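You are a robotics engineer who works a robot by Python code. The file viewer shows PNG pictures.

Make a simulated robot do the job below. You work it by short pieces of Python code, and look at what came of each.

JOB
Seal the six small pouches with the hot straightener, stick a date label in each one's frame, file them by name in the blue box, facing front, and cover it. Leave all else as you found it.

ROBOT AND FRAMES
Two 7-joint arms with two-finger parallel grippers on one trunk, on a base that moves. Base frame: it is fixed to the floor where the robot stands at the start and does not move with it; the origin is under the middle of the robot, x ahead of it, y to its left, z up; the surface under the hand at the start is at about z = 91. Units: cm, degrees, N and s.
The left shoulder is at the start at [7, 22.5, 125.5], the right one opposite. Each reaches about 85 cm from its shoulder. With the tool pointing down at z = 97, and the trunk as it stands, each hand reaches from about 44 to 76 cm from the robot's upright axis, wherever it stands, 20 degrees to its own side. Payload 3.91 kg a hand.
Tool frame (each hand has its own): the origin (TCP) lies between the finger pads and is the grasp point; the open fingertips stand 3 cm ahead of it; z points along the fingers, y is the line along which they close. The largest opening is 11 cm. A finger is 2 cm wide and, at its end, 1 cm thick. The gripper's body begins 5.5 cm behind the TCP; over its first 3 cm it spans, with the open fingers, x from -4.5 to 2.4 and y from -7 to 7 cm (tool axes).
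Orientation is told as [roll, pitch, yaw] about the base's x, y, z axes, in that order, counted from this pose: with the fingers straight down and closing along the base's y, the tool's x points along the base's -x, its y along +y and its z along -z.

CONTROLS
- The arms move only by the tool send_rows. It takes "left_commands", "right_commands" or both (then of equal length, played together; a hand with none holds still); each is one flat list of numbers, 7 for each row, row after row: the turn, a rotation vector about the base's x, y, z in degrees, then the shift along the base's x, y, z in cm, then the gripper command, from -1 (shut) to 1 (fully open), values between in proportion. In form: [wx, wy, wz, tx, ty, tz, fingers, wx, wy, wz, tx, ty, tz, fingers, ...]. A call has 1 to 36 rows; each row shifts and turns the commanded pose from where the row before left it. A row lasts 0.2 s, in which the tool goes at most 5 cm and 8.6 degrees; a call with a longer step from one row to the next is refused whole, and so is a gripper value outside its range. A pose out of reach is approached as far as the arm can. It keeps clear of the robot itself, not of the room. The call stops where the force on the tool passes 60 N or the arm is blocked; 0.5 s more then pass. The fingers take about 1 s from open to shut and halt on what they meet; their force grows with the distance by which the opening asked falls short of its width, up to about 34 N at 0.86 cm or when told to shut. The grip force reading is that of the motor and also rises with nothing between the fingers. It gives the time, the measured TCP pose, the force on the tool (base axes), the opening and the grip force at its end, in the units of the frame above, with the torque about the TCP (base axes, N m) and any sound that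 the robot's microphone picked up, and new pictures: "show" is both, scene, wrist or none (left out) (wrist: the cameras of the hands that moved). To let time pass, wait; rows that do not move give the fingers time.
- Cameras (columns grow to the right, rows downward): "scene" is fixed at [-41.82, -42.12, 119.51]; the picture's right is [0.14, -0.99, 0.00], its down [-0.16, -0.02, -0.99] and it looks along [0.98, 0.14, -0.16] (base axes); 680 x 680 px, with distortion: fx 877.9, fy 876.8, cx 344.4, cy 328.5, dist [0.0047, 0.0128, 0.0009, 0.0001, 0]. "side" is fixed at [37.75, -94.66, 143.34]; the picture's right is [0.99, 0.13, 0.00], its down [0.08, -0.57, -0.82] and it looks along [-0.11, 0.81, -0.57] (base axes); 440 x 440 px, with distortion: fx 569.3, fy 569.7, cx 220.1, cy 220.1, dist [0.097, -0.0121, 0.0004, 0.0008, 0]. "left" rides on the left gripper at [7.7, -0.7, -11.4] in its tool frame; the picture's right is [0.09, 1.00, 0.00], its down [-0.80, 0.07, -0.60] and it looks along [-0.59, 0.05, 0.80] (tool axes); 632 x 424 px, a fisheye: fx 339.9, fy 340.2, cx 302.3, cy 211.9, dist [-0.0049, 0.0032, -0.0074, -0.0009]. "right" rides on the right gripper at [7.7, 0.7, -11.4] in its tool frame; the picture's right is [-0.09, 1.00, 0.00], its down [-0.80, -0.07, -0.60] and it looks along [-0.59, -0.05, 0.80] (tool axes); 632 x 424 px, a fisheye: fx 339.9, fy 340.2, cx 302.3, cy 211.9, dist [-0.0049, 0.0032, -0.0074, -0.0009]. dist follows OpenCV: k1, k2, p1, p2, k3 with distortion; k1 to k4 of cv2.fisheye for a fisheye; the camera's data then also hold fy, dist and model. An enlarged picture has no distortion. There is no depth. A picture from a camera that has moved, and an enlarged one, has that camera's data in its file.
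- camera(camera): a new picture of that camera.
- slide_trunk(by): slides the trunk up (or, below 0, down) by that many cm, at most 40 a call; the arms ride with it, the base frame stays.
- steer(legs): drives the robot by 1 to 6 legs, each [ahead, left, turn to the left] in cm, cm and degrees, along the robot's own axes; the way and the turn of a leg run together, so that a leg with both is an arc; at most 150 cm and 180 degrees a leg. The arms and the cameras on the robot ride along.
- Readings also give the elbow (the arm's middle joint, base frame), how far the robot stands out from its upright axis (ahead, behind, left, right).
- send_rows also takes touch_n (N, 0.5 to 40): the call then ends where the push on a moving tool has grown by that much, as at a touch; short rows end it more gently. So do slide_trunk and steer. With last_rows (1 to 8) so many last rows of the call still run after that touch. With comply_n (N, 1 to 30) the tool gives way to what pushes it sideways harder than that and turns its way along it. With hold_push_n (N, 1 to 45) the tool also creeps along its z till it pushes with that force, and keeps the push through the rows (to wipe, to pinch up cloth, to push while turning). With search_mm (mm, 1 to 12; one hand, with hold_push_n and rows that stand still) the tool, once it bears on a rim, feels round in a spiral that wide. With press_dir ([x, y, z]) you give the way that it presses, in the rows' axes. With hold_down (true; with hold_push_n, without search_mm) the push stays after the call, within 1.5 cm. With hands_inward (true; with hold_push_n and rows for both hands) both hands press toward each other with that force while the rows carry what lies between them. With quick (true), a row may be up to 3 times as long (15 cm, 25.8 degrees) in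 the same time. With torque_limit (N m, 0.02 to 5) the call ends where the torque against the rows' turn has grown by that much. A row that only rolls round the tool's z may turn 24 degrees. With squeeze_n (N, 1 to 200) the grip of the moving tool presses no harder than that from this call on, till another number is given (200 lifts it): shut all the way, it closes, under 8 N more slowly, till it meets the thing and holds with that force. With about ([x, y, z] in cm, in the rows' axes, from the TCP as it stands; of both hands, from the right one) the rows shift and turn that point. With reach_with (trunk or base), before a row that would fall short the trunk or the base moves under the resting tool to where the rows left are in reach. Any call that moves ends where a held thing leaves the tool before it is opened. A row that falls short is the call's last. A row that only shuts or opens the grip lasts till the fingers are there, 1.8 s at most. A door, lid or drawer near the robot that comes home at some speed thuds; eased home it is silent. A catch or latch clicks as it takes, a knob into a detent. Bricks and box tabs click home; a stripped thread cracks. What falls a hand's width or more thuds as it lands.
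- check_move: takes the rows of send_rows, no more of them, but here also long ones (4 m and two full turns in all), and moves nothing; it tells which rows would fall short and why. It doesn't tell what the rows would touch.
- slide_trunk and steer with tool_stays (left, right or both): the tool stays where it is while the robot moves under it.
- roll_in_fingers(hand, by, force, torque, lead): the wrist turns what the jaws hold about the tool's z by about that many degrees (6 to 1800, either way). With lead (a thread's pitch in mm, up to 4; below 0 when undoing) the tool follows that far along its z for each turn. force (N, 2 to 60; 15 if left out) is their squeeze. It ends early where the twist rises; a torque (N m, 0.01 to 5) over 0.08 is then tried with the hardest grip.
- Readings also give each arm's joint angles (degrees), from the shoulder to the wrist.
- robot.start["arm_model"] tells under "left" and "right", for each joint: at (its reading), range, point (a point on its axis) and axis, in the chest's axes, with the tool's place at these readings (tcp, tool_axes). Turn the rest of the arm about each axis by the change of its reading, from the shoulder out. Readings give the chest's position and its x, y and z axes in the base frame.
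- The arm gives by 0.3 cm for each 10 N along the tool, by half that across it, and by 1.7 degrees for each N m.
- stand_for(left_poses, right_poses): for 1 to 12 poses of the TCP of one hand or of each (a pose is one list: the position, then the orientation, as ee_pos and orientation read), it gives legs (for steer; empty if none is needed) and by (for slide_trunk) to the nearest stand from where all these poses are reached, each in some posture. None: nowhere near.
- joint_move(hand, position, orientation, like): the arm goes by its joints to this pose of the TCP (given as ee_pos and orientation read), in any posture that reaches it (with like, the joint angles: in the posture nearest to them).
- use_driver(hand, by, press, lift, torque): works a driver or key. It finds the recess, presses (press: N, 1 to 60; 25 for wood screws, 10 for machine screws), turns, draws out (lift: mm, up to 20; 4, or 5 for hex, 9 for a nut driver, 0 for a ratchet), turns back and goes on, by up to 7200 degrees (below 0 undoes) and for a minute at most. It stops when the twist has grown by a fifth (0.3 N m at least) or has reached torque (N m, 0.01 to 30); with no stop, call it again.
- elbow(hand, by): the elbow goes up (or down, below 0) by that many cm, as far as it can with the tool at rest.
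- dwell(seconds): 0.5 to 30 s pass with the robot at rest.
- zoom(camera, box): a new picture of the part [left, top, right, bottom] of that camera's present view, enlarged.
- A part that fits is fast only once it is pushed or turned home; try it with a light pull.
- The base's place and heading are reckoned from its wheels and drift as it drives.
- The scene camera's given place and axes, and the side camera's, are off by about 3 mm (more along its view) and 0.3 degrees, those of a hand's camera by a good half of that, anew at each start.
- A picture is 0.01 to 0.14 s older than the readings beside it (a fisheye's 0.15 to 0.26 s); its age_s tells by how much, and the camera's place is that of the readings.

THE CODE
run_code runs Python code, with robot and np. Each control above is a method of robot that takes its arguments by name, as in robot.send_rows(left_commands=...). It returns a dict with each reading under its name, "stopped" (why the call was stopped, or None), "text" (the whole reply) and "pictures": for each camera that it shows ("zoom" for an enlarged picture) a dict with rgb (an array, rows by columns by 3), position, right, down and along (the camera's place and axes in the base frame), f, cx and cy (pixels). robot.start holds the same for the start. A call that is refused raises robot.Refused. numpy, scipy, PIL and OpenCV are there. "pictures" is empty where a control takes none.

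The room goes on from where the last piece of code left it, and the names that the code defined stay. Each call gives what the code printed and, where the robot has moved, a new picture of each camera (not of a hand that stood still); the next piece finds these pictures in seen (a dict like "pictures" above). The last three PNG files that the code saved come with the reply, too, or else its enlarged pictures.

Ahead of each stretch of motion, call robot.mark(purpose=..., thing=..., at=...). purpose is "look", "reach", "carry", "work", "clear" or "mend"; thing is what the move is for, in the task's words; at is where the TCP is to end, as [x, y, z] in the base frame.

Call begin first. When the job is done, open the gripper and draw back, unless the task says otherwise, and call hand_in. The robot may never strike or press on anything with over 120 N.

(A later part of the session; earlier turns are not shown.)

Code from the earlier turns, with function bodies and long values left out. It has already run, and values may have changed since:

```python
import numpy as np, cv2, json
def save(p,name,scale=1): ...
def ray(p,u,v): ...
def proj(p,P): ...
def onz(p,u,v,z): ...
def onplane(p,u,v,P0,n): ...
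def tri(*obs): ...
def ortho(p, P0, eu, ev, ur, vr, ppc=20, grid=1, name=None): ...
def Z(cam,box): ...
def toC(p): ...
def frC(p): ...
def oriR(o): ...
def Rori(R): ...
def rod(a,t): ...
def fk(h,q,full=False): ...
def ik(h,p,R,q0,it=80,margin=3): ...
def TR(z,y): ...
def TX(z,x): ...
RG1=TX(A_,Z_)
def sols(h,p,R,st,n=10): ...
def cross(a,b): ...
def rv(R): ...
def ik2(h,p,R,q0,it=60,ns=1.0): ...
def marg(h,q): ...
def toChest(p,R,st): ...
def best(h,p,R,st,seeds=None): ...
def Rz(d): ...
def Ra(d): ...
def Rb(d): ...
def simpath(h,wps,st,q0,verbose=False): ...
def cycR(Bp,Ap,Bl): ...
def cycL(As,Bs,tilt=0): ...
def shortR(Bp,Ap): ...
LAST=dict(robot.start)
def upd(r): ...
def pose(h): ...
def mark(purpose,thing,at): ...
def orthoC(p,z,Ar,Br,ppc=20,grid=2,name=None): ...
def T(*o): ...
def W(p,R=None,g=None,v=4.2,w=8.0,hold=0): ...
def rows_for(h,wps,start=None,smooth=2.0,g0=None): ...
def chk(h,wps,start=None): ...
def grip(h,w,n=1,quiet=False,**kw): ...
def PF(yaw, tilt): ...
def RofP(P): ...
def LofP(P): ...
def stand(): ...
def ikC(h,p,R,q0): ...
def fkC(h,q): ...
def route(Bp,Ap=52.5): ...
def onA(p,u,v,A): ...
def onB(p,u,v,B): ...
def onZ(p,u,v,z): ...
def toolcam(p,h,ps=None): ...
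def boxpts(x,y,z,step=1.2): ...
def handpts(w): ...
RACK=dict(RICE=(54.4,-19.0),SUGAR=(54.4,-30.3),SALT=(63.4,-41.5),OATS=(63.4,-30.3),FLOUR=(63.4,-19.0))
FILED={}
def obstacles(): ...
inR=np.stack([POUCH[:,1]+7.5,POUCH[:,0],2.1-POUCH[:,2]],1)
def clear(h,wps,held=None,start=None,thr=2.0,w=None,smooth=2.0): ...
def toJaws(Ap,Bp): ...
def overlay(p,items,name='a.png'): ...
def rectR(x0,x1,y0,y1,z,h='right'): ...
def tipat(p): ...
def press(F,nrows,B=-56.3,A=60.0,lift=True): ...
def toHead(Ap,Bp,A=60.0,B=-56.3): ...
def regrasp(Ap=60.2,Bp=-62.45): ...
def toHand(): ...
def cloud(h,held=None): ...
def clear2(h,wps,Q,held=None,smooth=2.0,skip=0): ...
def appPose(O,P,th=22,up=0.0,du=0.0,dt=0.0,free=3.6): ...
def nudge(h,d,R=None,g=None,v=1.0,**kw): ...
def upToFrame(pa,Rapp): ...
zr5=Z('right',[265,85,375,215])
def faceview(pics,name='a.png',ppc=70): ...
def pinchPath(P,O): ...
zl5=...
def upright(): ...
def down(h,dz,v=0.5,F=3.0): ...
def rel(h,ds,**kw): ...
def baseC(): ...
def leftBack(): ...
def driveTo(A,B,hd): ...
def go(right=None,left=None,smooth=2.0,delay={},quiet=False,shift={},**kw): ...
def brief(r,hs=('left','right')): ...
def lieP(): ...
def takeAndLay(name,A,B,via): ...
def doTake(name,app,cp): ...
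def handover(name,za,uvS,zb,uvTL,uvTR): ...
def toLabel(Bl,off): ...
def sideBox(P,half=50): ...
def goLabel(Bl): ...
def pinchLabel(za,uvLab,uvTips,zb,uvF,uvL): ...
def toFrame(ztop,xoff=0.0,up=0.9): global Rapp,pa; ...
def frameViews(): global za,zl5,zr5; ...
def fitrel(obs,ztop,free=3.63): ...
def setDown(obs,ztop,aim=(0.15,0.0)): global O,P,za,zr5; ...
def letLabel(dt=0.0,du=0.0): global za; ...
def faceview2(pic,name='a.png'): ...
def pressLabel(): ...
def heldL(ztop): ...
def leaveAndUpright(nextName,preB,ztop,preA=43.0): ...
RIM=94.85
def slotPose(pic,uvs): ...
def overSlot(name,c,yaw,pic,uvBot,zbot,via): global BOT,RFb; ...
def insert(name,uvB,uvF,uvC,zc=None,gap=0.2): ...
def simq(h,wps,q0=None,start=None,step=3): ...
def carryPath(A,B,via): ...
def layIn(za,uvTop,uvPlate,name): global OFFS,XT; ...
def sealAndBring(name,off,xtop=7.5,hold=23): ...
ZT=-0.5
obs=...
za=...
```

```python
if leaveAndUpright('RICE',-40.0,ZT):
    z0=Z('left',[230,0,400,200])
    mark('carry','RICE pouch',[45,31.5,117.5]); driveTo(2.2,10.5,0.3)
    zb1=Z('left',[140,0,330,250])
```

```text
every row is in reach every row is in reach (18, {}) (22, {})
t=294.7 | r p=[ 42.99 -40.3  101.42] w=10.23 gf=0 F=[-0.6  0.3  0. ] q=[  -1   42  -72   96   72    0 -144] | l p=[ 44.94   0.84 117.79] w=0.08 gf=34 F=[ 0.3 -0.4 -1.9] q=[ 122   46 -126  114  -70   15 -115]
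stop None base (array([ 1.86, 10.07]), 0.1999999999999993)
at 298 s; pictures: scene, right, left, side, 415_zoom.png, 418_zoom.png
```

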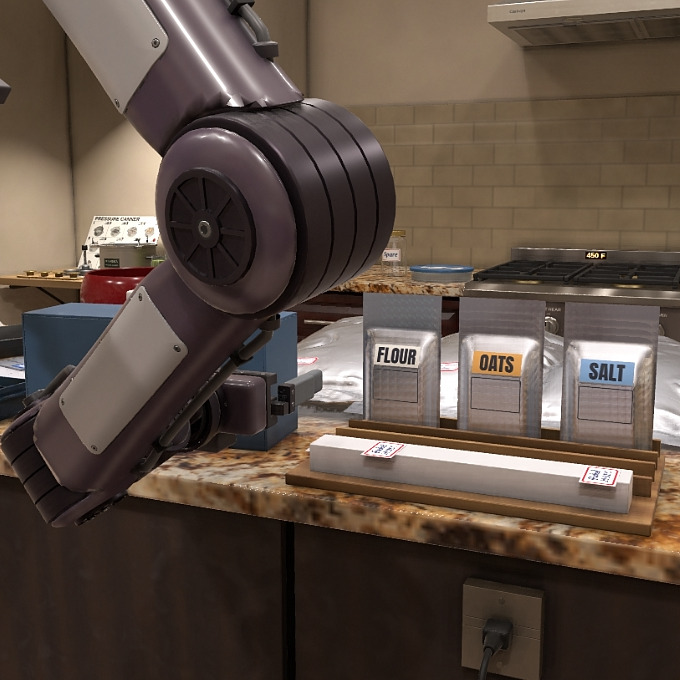

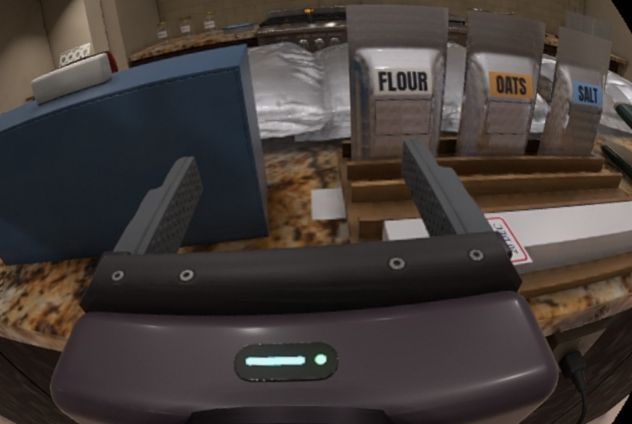

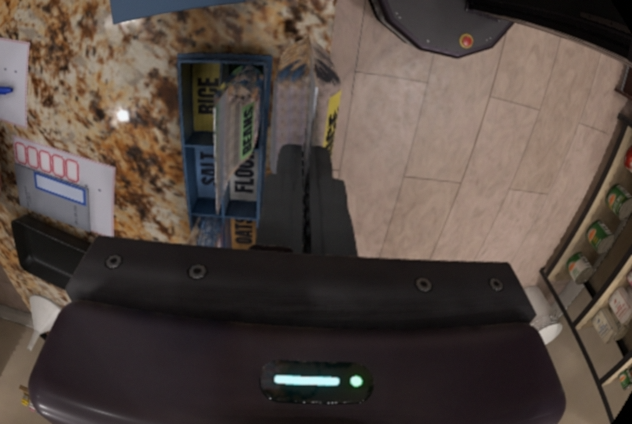

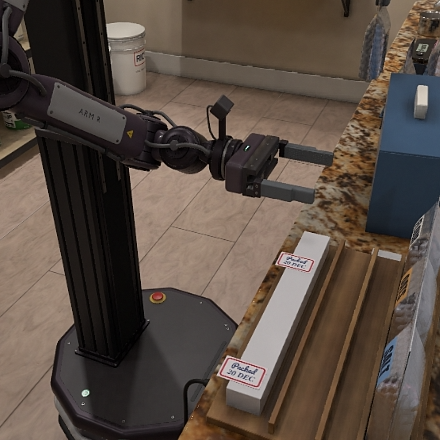

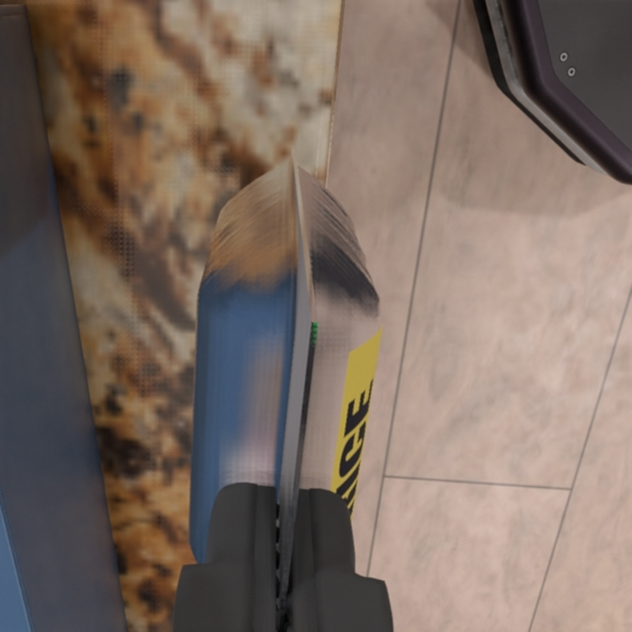

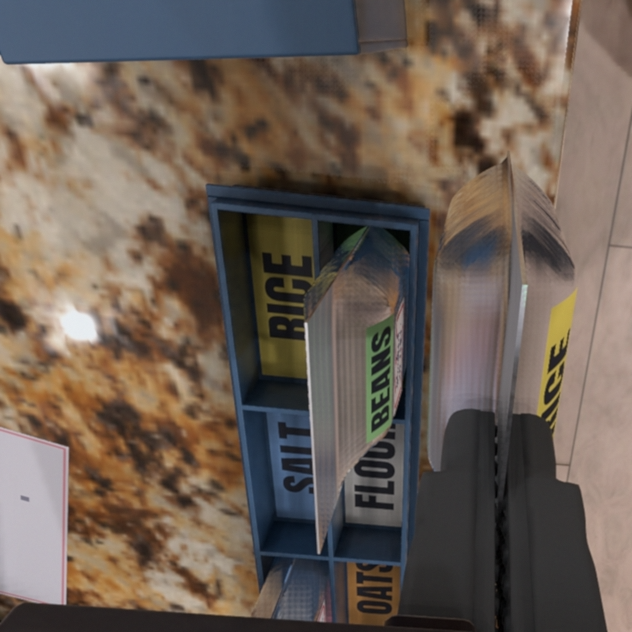

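```python
z1=Z('left',[0,125,130,255]); z2=Z('left',[0,20,60,140]); z3=Z('right',[290,170,370,240]); ZFL=z3; print(pose('right'))
```

```text
(array([ 44.65,  -9.62, 101.29]), array([[ 0.  ,  0.02,  1.  ],
       [ 0.  , -1.  ,  0.02],
       [ 1.  ,  0.  , -0.  ]]))
at 298 s; pictures: 420_zoom.png, 421_zoom.png, 422_zoom.png
```

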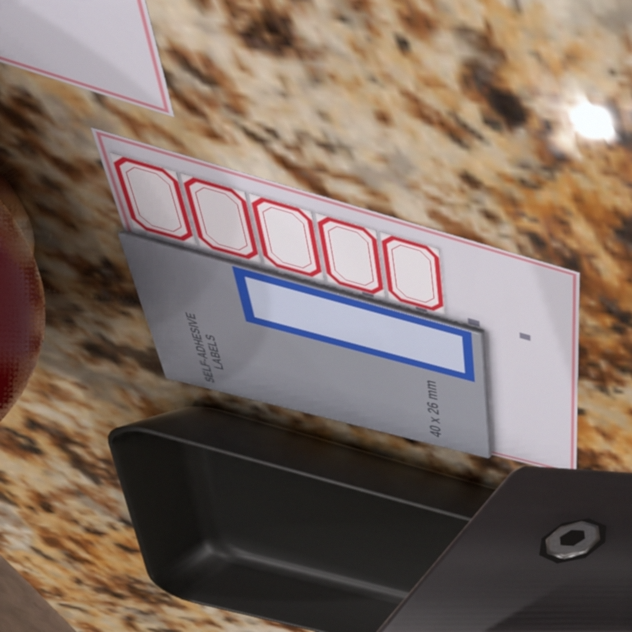

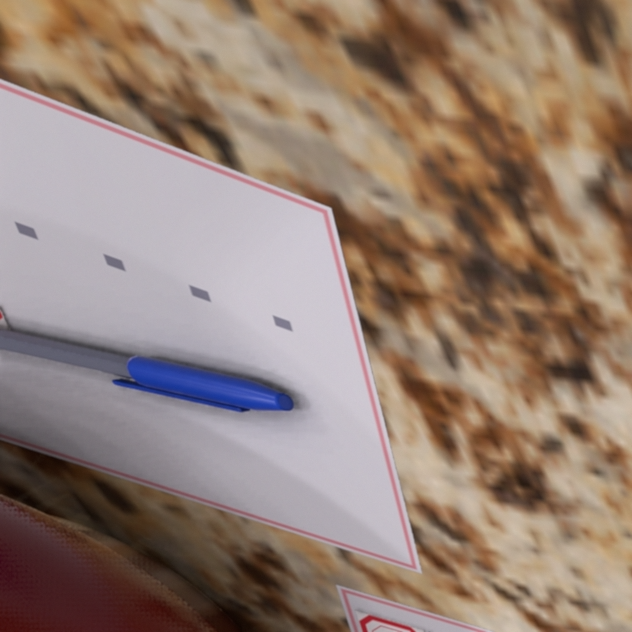

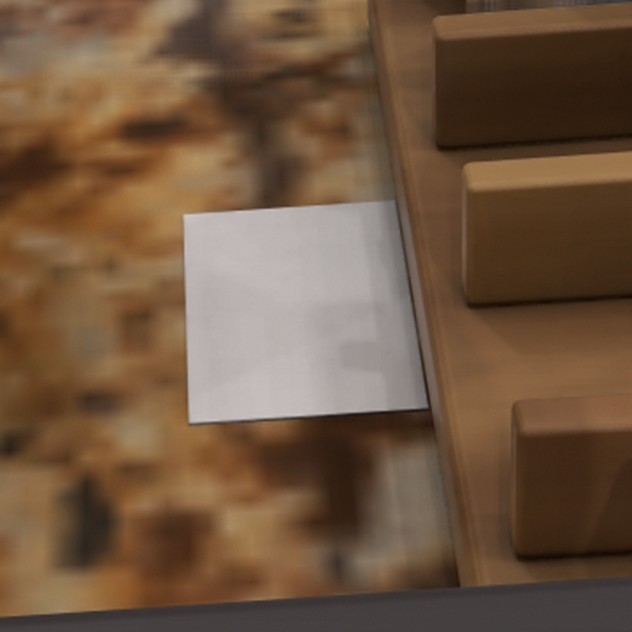

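```python
print('fallen',[onZ(ZFL,*uv,91.05)[:2].round(2).tolist() for uv in ((184,214),(396,200),(428,408),(189,423))])
for n,uv,z in (('bR',(216,209),RIM),('fR',(313,220),RIM),('bL',(243,405),RIM),('SALT bL',(259,551),RIM),('SALT fL',(329,555),RIM),('BEANS fR',(411,230),RIM),('FLOUR fL',(401,559),RIM),('Btop R',(305,320),107.8),('Btop L',(319,555),107.8),('cover top corner',(357,52),105.1),('cover foot',(406,45),91)):
    print(n,onZ(zb1,*uv,z))
print(pose('left'))
z1=Z('left',[170,45,280,155])
```

```text
fallen [[60.68, -9.4], [60.69, -12.34], [55.98, -12.37], [55.97, -9.44]]
bR [58.57 31.44 94.85]
fR [54.2  31.48 94.85]
bL [58.49 41.11 94.85]
SALT bL [58.68 51.   94.85]
SALT fL [54.34 50.91 94.85]
BEANS fR [49.7  31.48 94.85]
FLOUR fL [49.84 50.81 94.85]
Btop R [ 51.8  31.6 107.8]
Btop L [ 51.87  40.84 107.8 ]
cover top corner [ 50.46  24.69 105.1 ]
cover foot [50.45 24.61 91.  ]
(array([ 46.02,  31.72, 117.82]), array([[ 0.01, -1.  , -0.01],
       [-1.  , -0.01, -0.  ],
       [ 0.  ,  0.01, -1.  ]]))
at 298 s; pictures: 423_zoom.png
```

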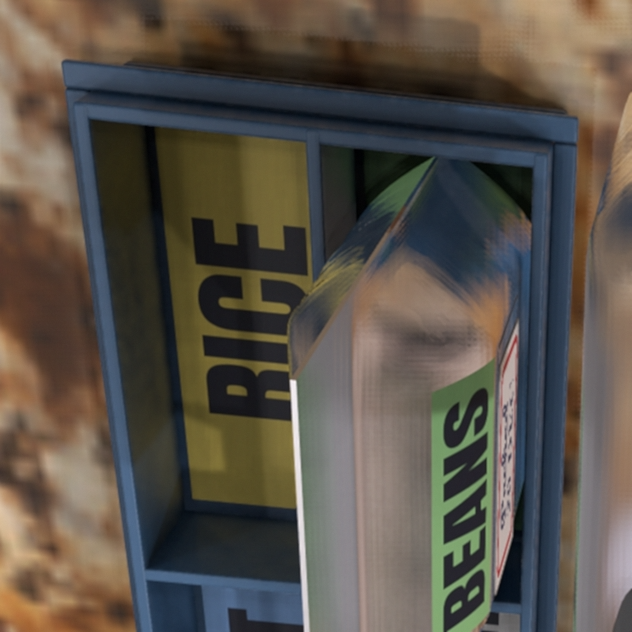

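```python
FILED['BEANS']=(51.85,36.2)
c=np.array([56.4,36.28,RIM])
if overSlot('RICE',c,-0.4,zb1,(508,155),16.55+ZT,[[-9.3,-2.5,13.0],[-2,0,13.9],[0.1,0,13.0],[0.1,0,3.0]]):
    zb1=Z('left',[245,0,375,150])
```

```text
slot [56.4  36.28 94.85] yaw -0.4 bot [-0.1   0.18 16.05] tg [ 56.58  36.18 111.6 ]
every row is in reach (13, {('held', 'BEANStop'): (1.3, 4), ('held', 'BEANS'): (1.3, 9), ('held', 'box'): (0.6, 10)})
t=300.6 | l p=[ 56.52  36.1  111.76] w=0.08 gf=34 F=[ 0.1 -0.2 -1.7] q=[ 108   38 -128   85  -65   16 -133]
at 301 s; pictures: scene, right, left, side, 426_zoom.png
```

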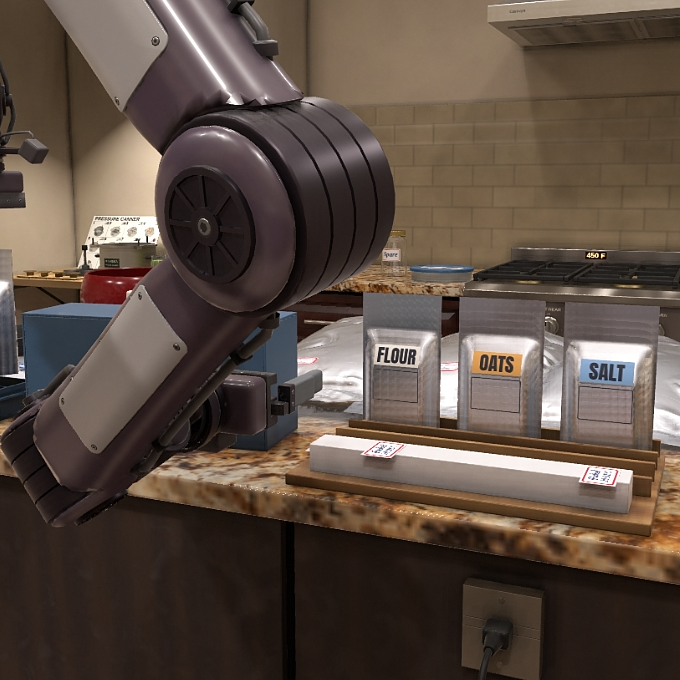

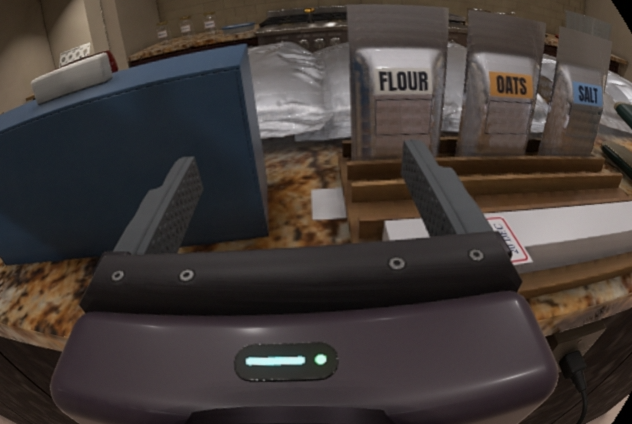

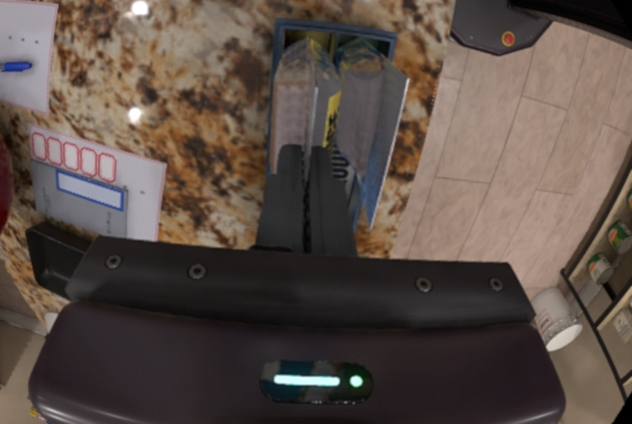

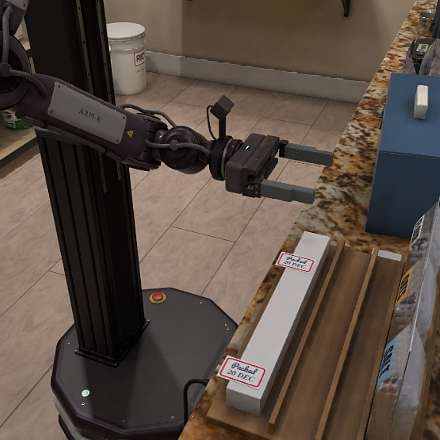

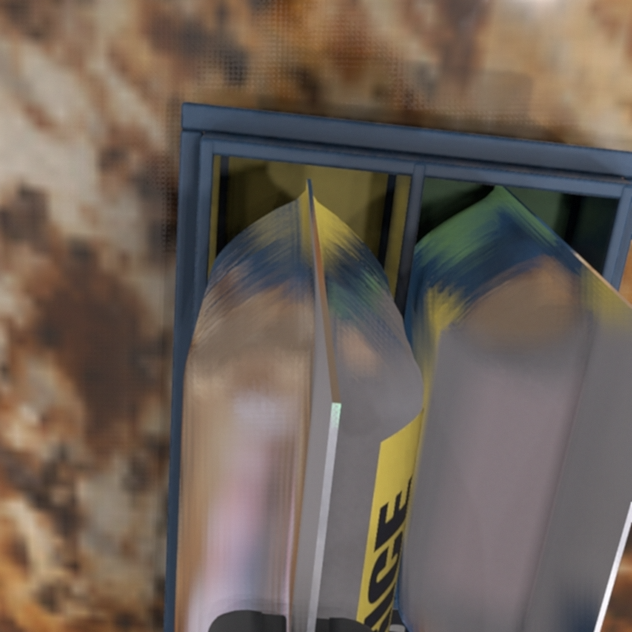

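```python
ok=insert('RICE',(213,154),(412,175),(309,179)); print(ok,pose('left')[0][2]-BOT[2])
```

```text
ends [58.52 31.38 94.85] [54.25 31.41 94.85] corner [56.46 31.57 95.71] shift [-0.08  0.02  0.  ]
t=302.4 STOP stopped in row 4 (left hand): the force on the tool changed by as much | l p=[ 56.48  36.2  110.35] w=0.08 gf=34 F=[-0.7 -0.1 -1.8] q=[ 104   38 -124   84  -66   14 -135]
False 94.3
at 302 s; pictures: scene, right, left, side
```

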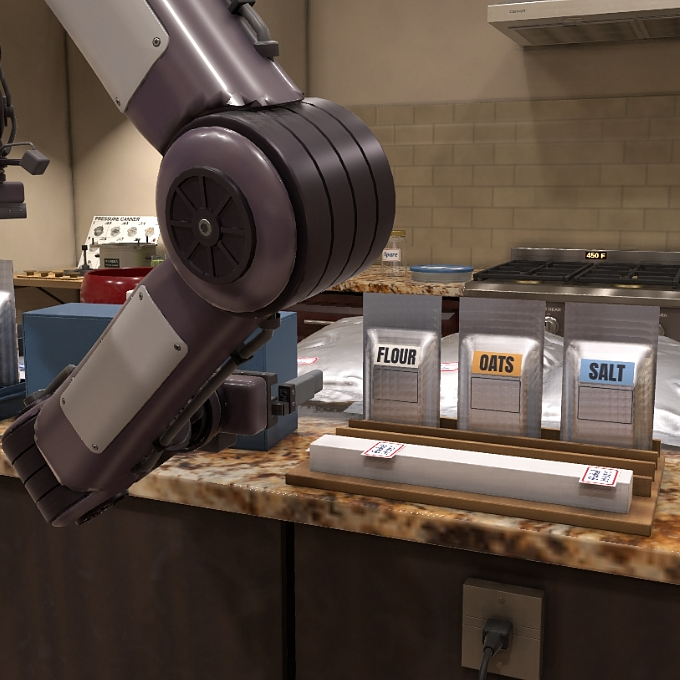

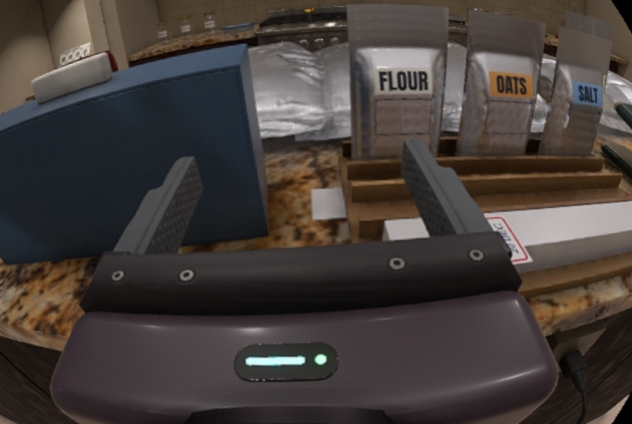

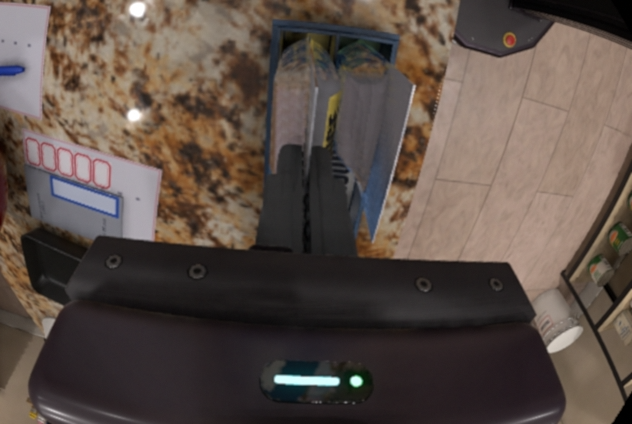

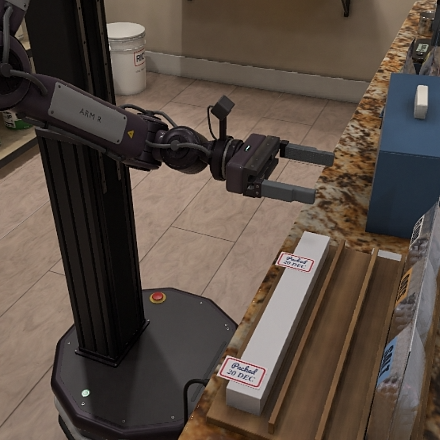

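```python
zb1=Z('left',[245,0,375,150]); z2=Z('scene',[0,330,80,430])
```

```text
at 302 s; pictures: 431_zoom.png, 432_zoom.png
```

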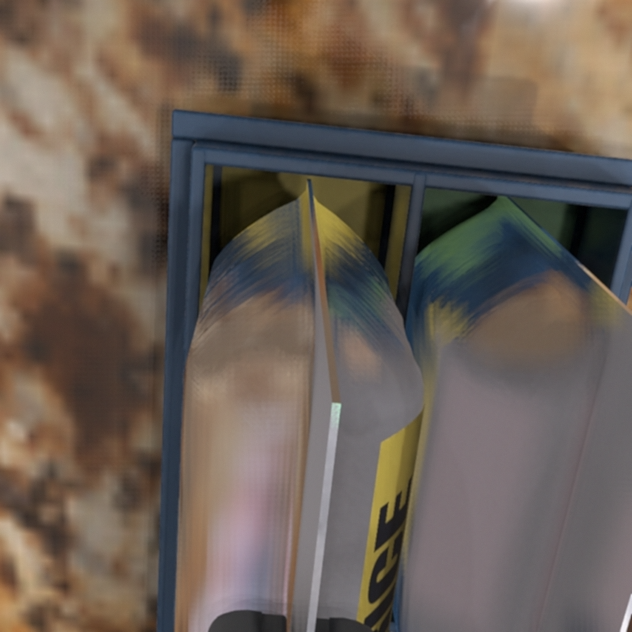

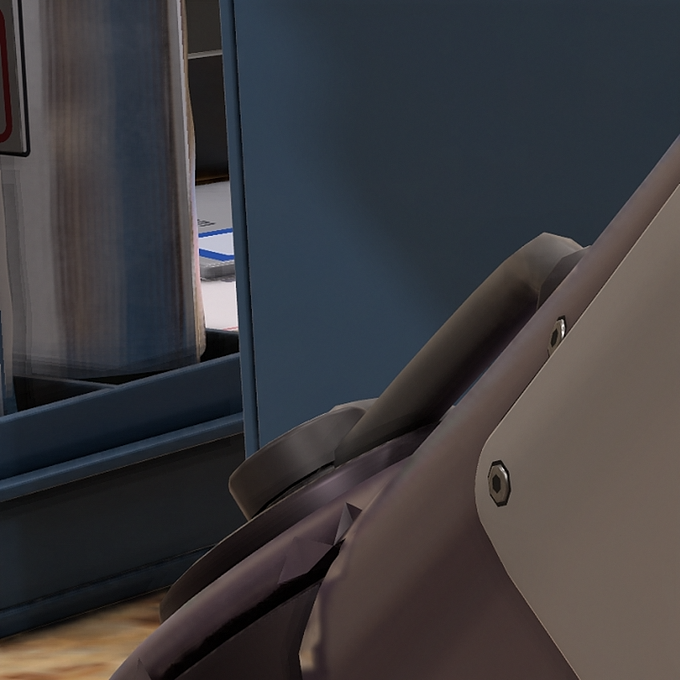

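```python
mark('carry','RICE pouch',[56.45,36.25,107.3])
r=down('left',3.15); print(pose('left')[0][2]-BOT[2]); zb1=Z('left',[245,0,375,150])
```

```text
t=304.3 | l p=[ 56.47  36.2  107.27] w=0.08 gf=34 F=[-0.4  0.1 -1.3] q=[ 101   37 -125   82  -63   12 -135]
91.22
at 304 s; pictures: scene, right, left, side, 434_zoom.png
```

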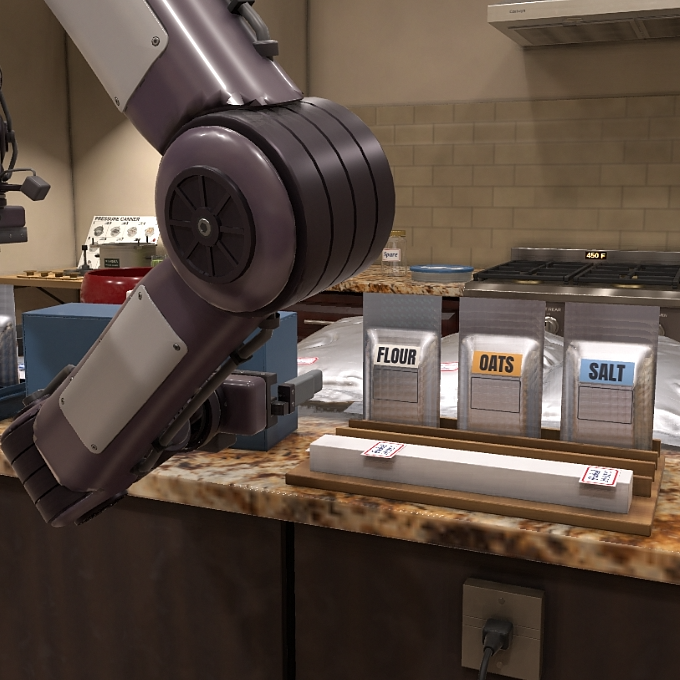

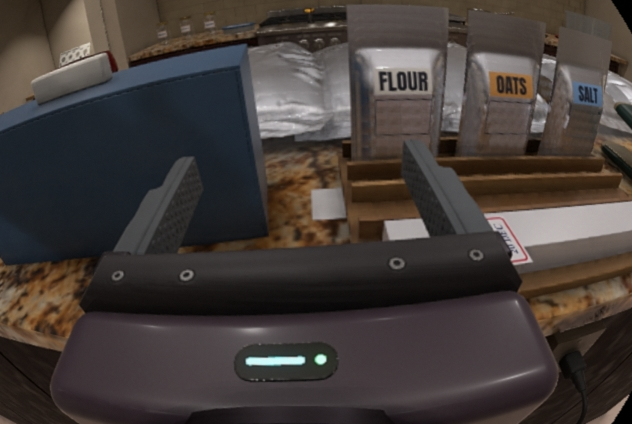

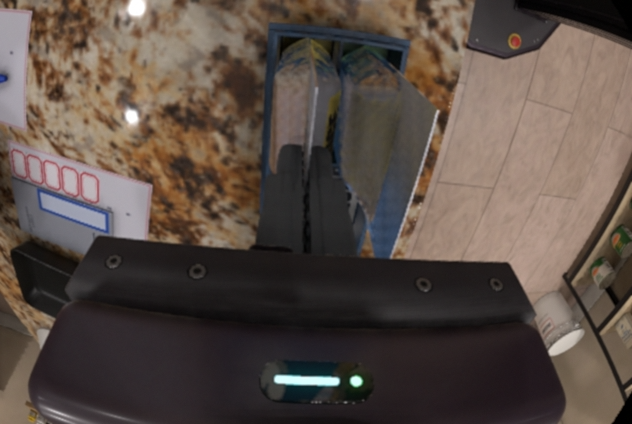

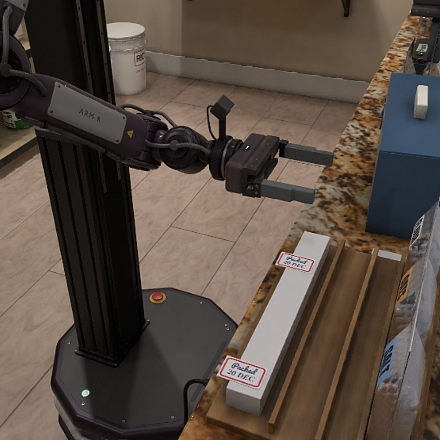

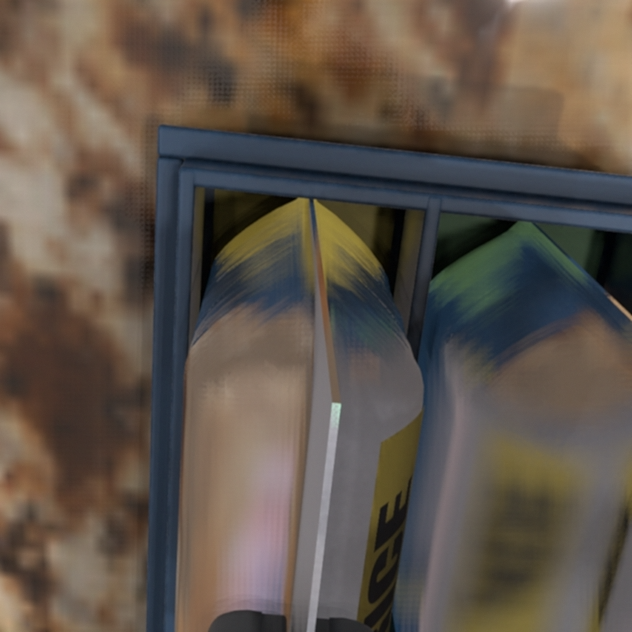

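```python
FILED['RICE']=(56.45,36.2)
wl=leftBack(); k=chk('left',wl); c=clear('left',wl[1:],start=(wl[0]['p'],wl[0]['R']),w=2.6); print(k,c,[w['p'] for w in wl])
if 'every' in k and not c[1]:
    mark('clear','RICE pouch',wl[-1]['p']); grip('left',2.6); go(left=wl)
    zs=Z('scene',[0,260,120,430])
    mark('reach','SALT pouch',[44.5,-39.8,101.3]); driveTo(2.1,-19.9,0.2)
    za=Z('right',[100,0,500,250]); print(pose('right'))
```

```text
every row is in reach (21, {}) [array([ 56.47,  36.2 , 112.77]), array([ 45.  ,  34.99, 118.  ]), array([ 40.  ,  33.79, 113.95])]
t=305.1 | l p=[ 56.43  36.16 107.32] w=2.61 gf=0 F=[0.  0.3 0.3] q=[ 101   37 -125   82  -63   12 -135]
t=310.7 | l p=[ 40.22  33.74 114.04] w=2.61 gf=0 F=[-1.  -0.7  0.7] q=[  68   87 -130  112   39   43  -28]
stop None base (array([  2.14, -19.86]), -0.40000000000000036)
(array([ 44.43, -39.81, 101.35]), array([[ 0.  ,  0.01,  1.  ],
       [ 0.  , -1.  ,  0.01],
       [ 1.  ,  0.  , -0.  ]]))
at 314 s; pictures: scene, right, left, side, 439_zoom.png, 442_zoom.png
```

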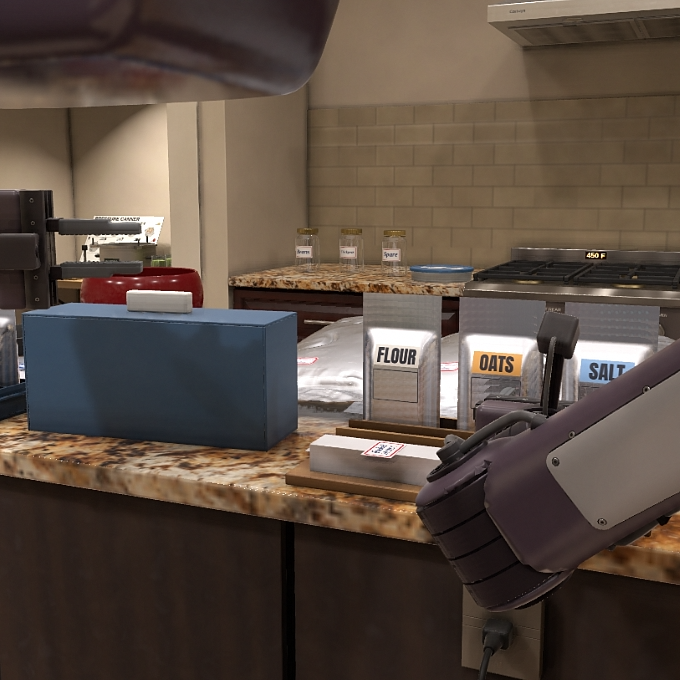

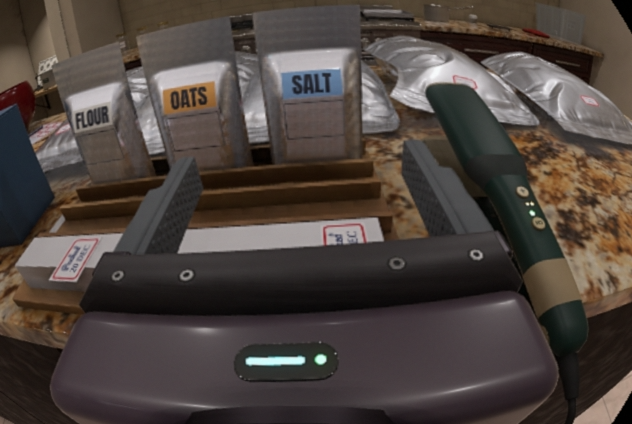

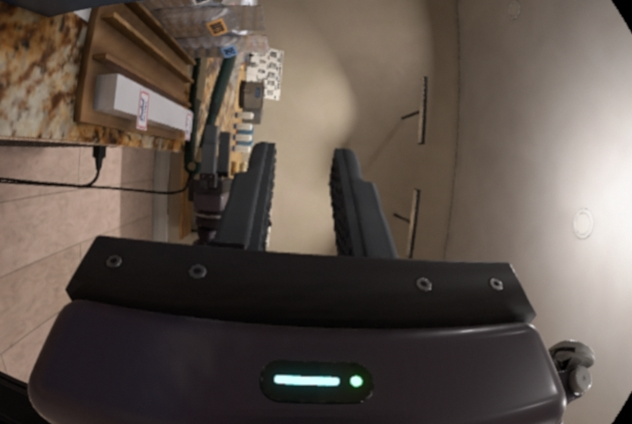

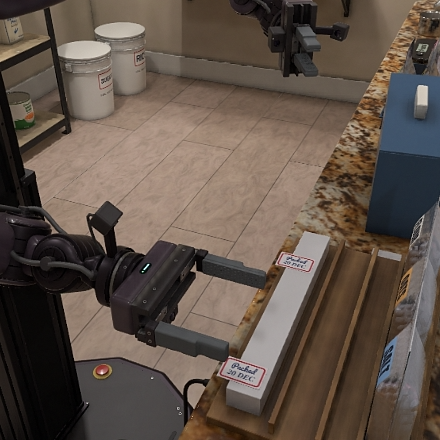

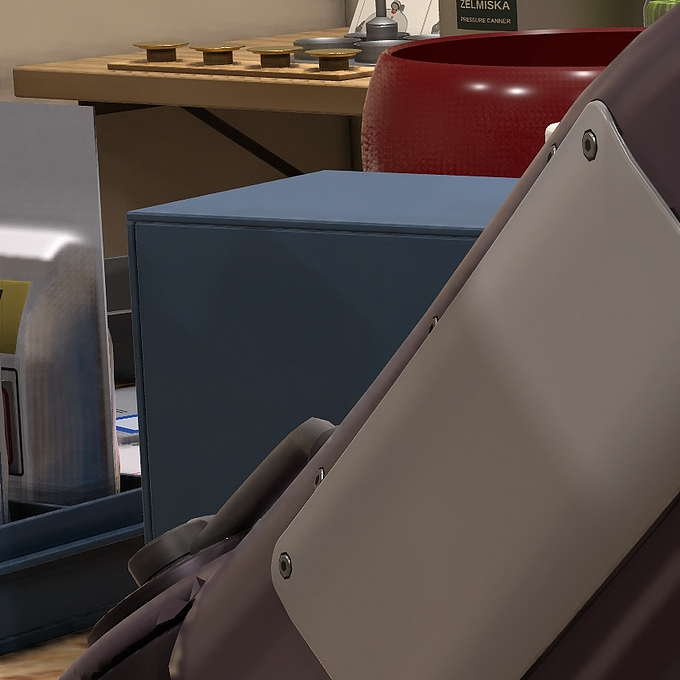

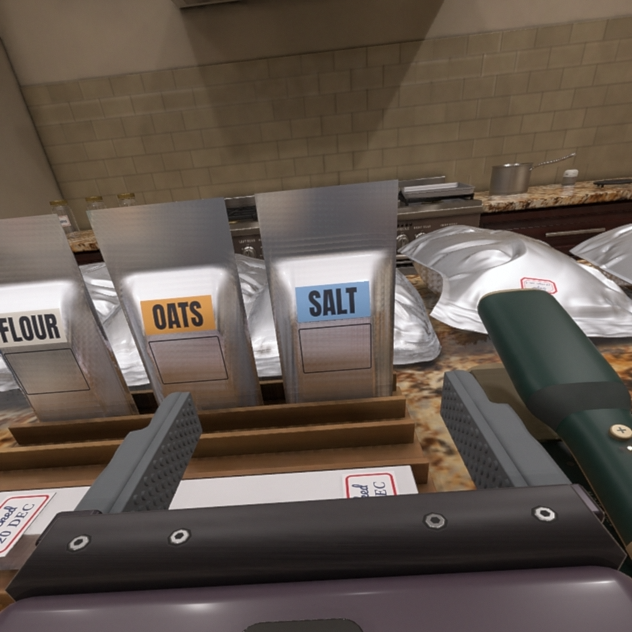

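```python
for n,uv,A in (('SALT TL',(255,194),63.4),('SALT TR',(398,179),63.4),('OATS TL',(87,211),63.4),('OATS TR',(224,198),63.4)):
    print(n,onA(za,*uv,A))
print('l6 back',[onZ(za,*uv,94.88) for uv in ((342,473),(394,469))])
z1=Z('right',[490,165,570,245]); z2=Z('side',[40,190,240,390]); z3=Z('left',[170,120,250,260])
```

```text
SALT TL [ 63.4  -36.05 107.9 ]
SALT TR [ 63.4  -45.17 107.9 ]
OATS TL [ 63.4  -24.8  107.93]
OATS TR [ 63.4  -34.   107.86]
l6 back [array([ 50.5 , -40.54,  94.88]), array([ 50.59, -43.49,  94.88])]
at 314 s; pictures: 444_zoom.png, 445_zoom.png, 446_zoom.png
```

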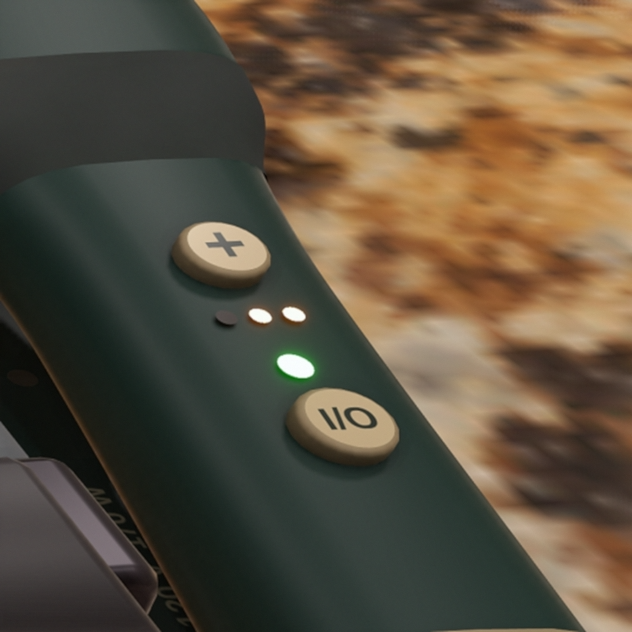

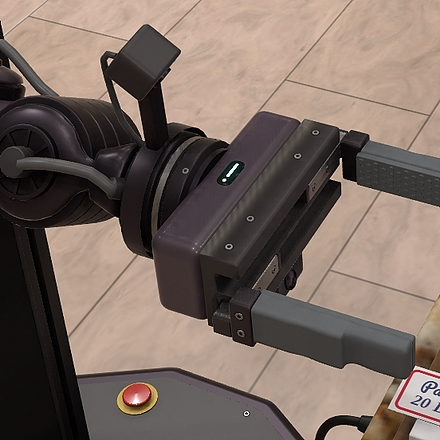

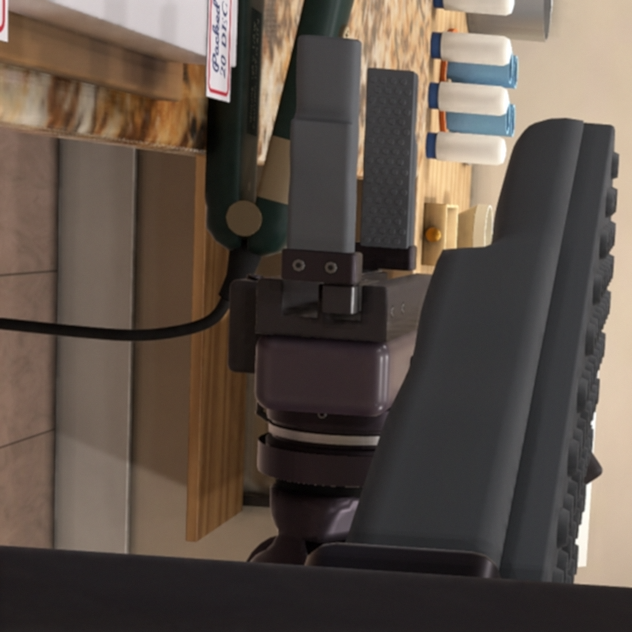

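```python
z1=Z('scene',[400,400,620,620]); z2=Z('side',[0,180,180,360])
q=np.array(LAST['right_joint angles']); pc,Rc_,Pj,Ax=fk('right',q,True); o,Rc=stand()
print(q); print((o+Pj@Rc.T).round(1)); print((Ax@Rc.T).round(2))
```

```text
[  -0.7   42.   -71.9   95.7   71.5   -0.5 -143.5]
[[  8.8 -35.2 142.7]
 [  8.7 -42.2 142.7]
 [  8.6 -48.2 136. ]
 [  8.9 -60.9 119.2]
 [ 17.8 -40.2 101.5]
 [ 25.2 -40.1 101.5]
 [ 30.7 -40.  101.6]]
[[-0.01 -1.    0.  ]
 [-1.    0.01  0.01]
 [-0.01 -0.67 -0.74]
 [ 0.95 -0.24  0.2 ]
 [ 0.02 -0.6  -0.8 ]
 [ 0.01 -0.8   0.6 ]
 [ 1.    0.01  0.  ]]
at 314 s; pictures: 447_zoom.png, 448_zoom.png
```

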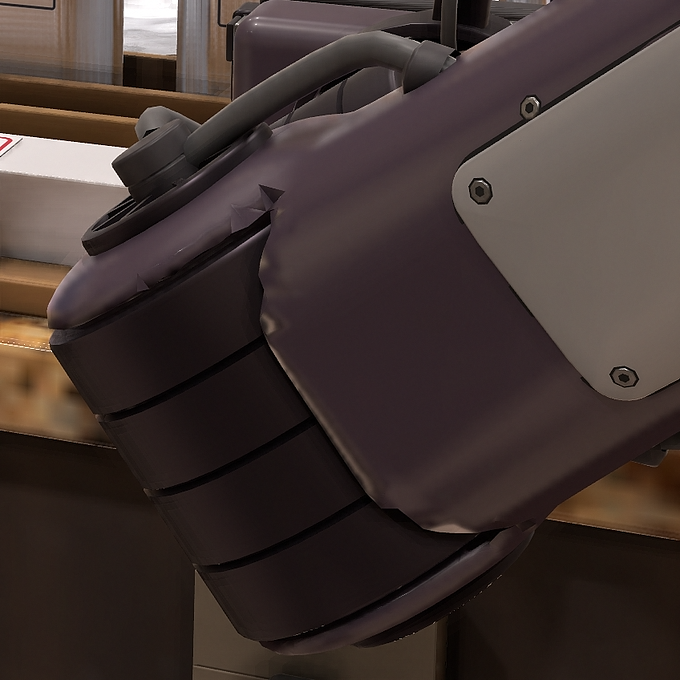

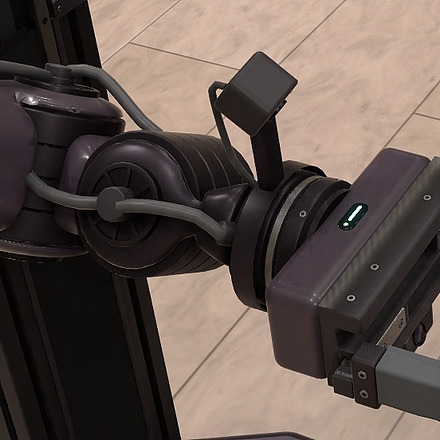

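```python
zd=sideBox([47,-40,97],half=55); ze=Z('right',[310,205,390,255])
```

```text
at 314 s; pictures: 449_zoom.png, 450_zoom.png
```

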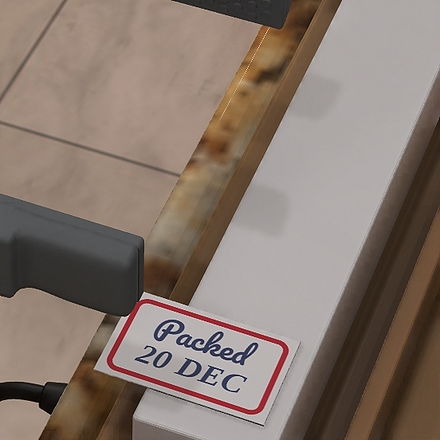

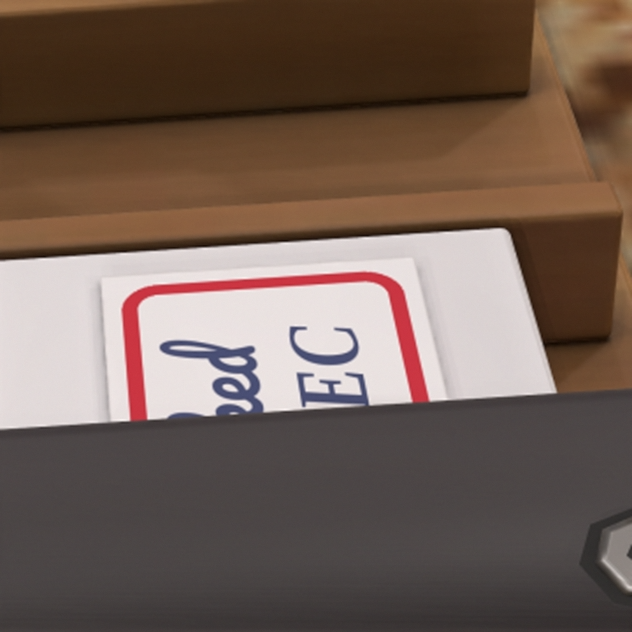

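```python
print('side',[onZ(zd,*uv,94.88)[:2].round(2).tolist() for uv in ((143,292),(300,342),(264,426),(93,368))])
print('right',[onZ(ze,*uv,94.88)[:2].round(2).tolist() for uv in ((101,277),(414,258))])
pR,RR=pose('right'); w=LAST['right_grip_width']
for uv,t in (((143,238),[1,w/2,3]),((143,292),[-1,w/2,3])):
    X=pR+RR@t; print(X,onZ(zd,*uv,X[2]))
```

```text
side [[45.25, -41.37], [49.82, -41.37], [49.85, -44.38], [45.0, -44.34]]
right [[50.44, -40.53], [50.45, -43.49]]
[ 47.5  -44.88 102.35] [ 47.04 -46.01 102.35]
[ 47.5  -44.88 100.35] [ 47.02 -45.91 100.35]
at 314 s; pictures: none, as the robot has not moved
```

```python
OFFL=np.array([0.55,0.85,0]); OFF=np.array([0.4,0.45,0])
def takeAndLay(name,A,B,via,zg=100.55):
    app=[W([A-9,B,zg+0.3],RG1,g=10.25,v=3.5),W([A-2.1,B,zg],RG1,v=2.0)]
    RACK.pop(name,None); cp=carryPath(A,B,via)
    k=chk('right',app+cp); c=clear('right',cp,inR,start=(app[-1]['p'],RG1),w=9.2,thr=1.6,smooth=1.5); c0=clear('right',app,thr=1.0); print(k,c0,c)
    return 'every' in k,app,cp
RACK['OATS']=(63.95,-29.4); RACK['FLOUR']=(63.95,-18.2)
ok,app,cp=takeAndLay('SALT',63.95,-40.62,[W([58.5,-46,111.5],Rz(5)@Rb(14)@RG1)])
for o in simq('right',app+cp): print(o)
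```

```text
every row is in reach (9, {('fing', 'OATS'): (0.4, 8), ('fing', 'OATStop'): (0.4, 8), ('body', 'bar'): (1.0, 7)}) (23, {('fing', 'OATS'): (0.6, 1), ('fing', 'OATStop'): (0.9, 0), ('held', 'counter'): (1.4, 22), ('held', 'rack'): (0.0, 0), ('held', 'head'): (0.9, 19)})
([3, 33, -55, 84, 52, 1, -142], np.float64(0.0))
([15, 28, -59, 71, 49, -1, -136], np.float64(0.0))
([17, 35, -61, 83, 50, -9, -138], np.float64(0.0))
([20, 63, -61, 109, 31, -26, -123], np.float64(0.0))
([30, 87, -53, 102, -25, 4, -104], np.float64(0.01))
([89, 37, -136, 39, -56, 34, -159], np.float64(0.01))
([75, 27, -145, 22, -41, 45, -157], np.float64(0.03))
at 314 s; pictures: scene, side
```

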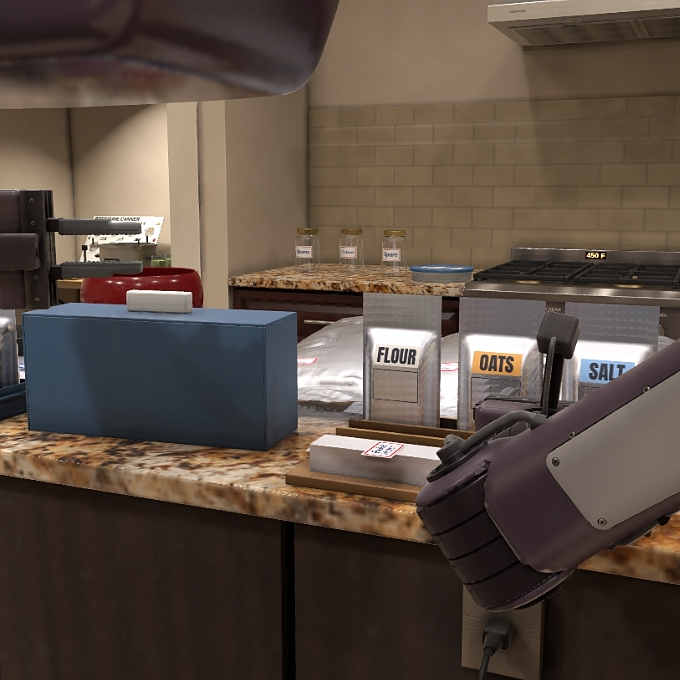

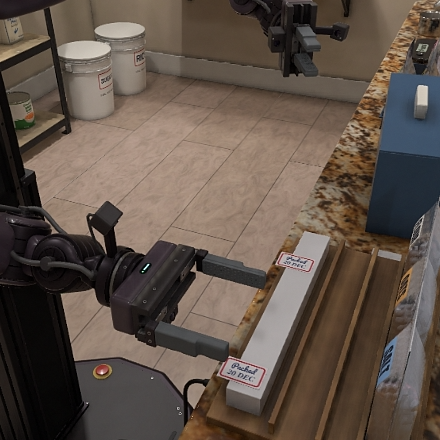

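```python
mark('reach','SALT pouch',app[-1]['p'])
go(right=[W([53,-40.62,100.9],RG1,g=10.25,v=3.5),W([58.6,-40.62,100.6],RG1,v=2.5,hold=1)],smooth=1.5)
za=Z('right',[150,0,470,250]); zd=Z('side',[140,220,400,440])
```

```text
t=316.1 | r p=[ 58.56 -40.65 100.61] w=10.23 gf=0 F=[-0.2 -0.4  0.2] q=[  13   33  -65   77   56   -4 -136]
at 316 s; pictures: scene, right, side, 454_zoom.png, 455_zoom.png
```

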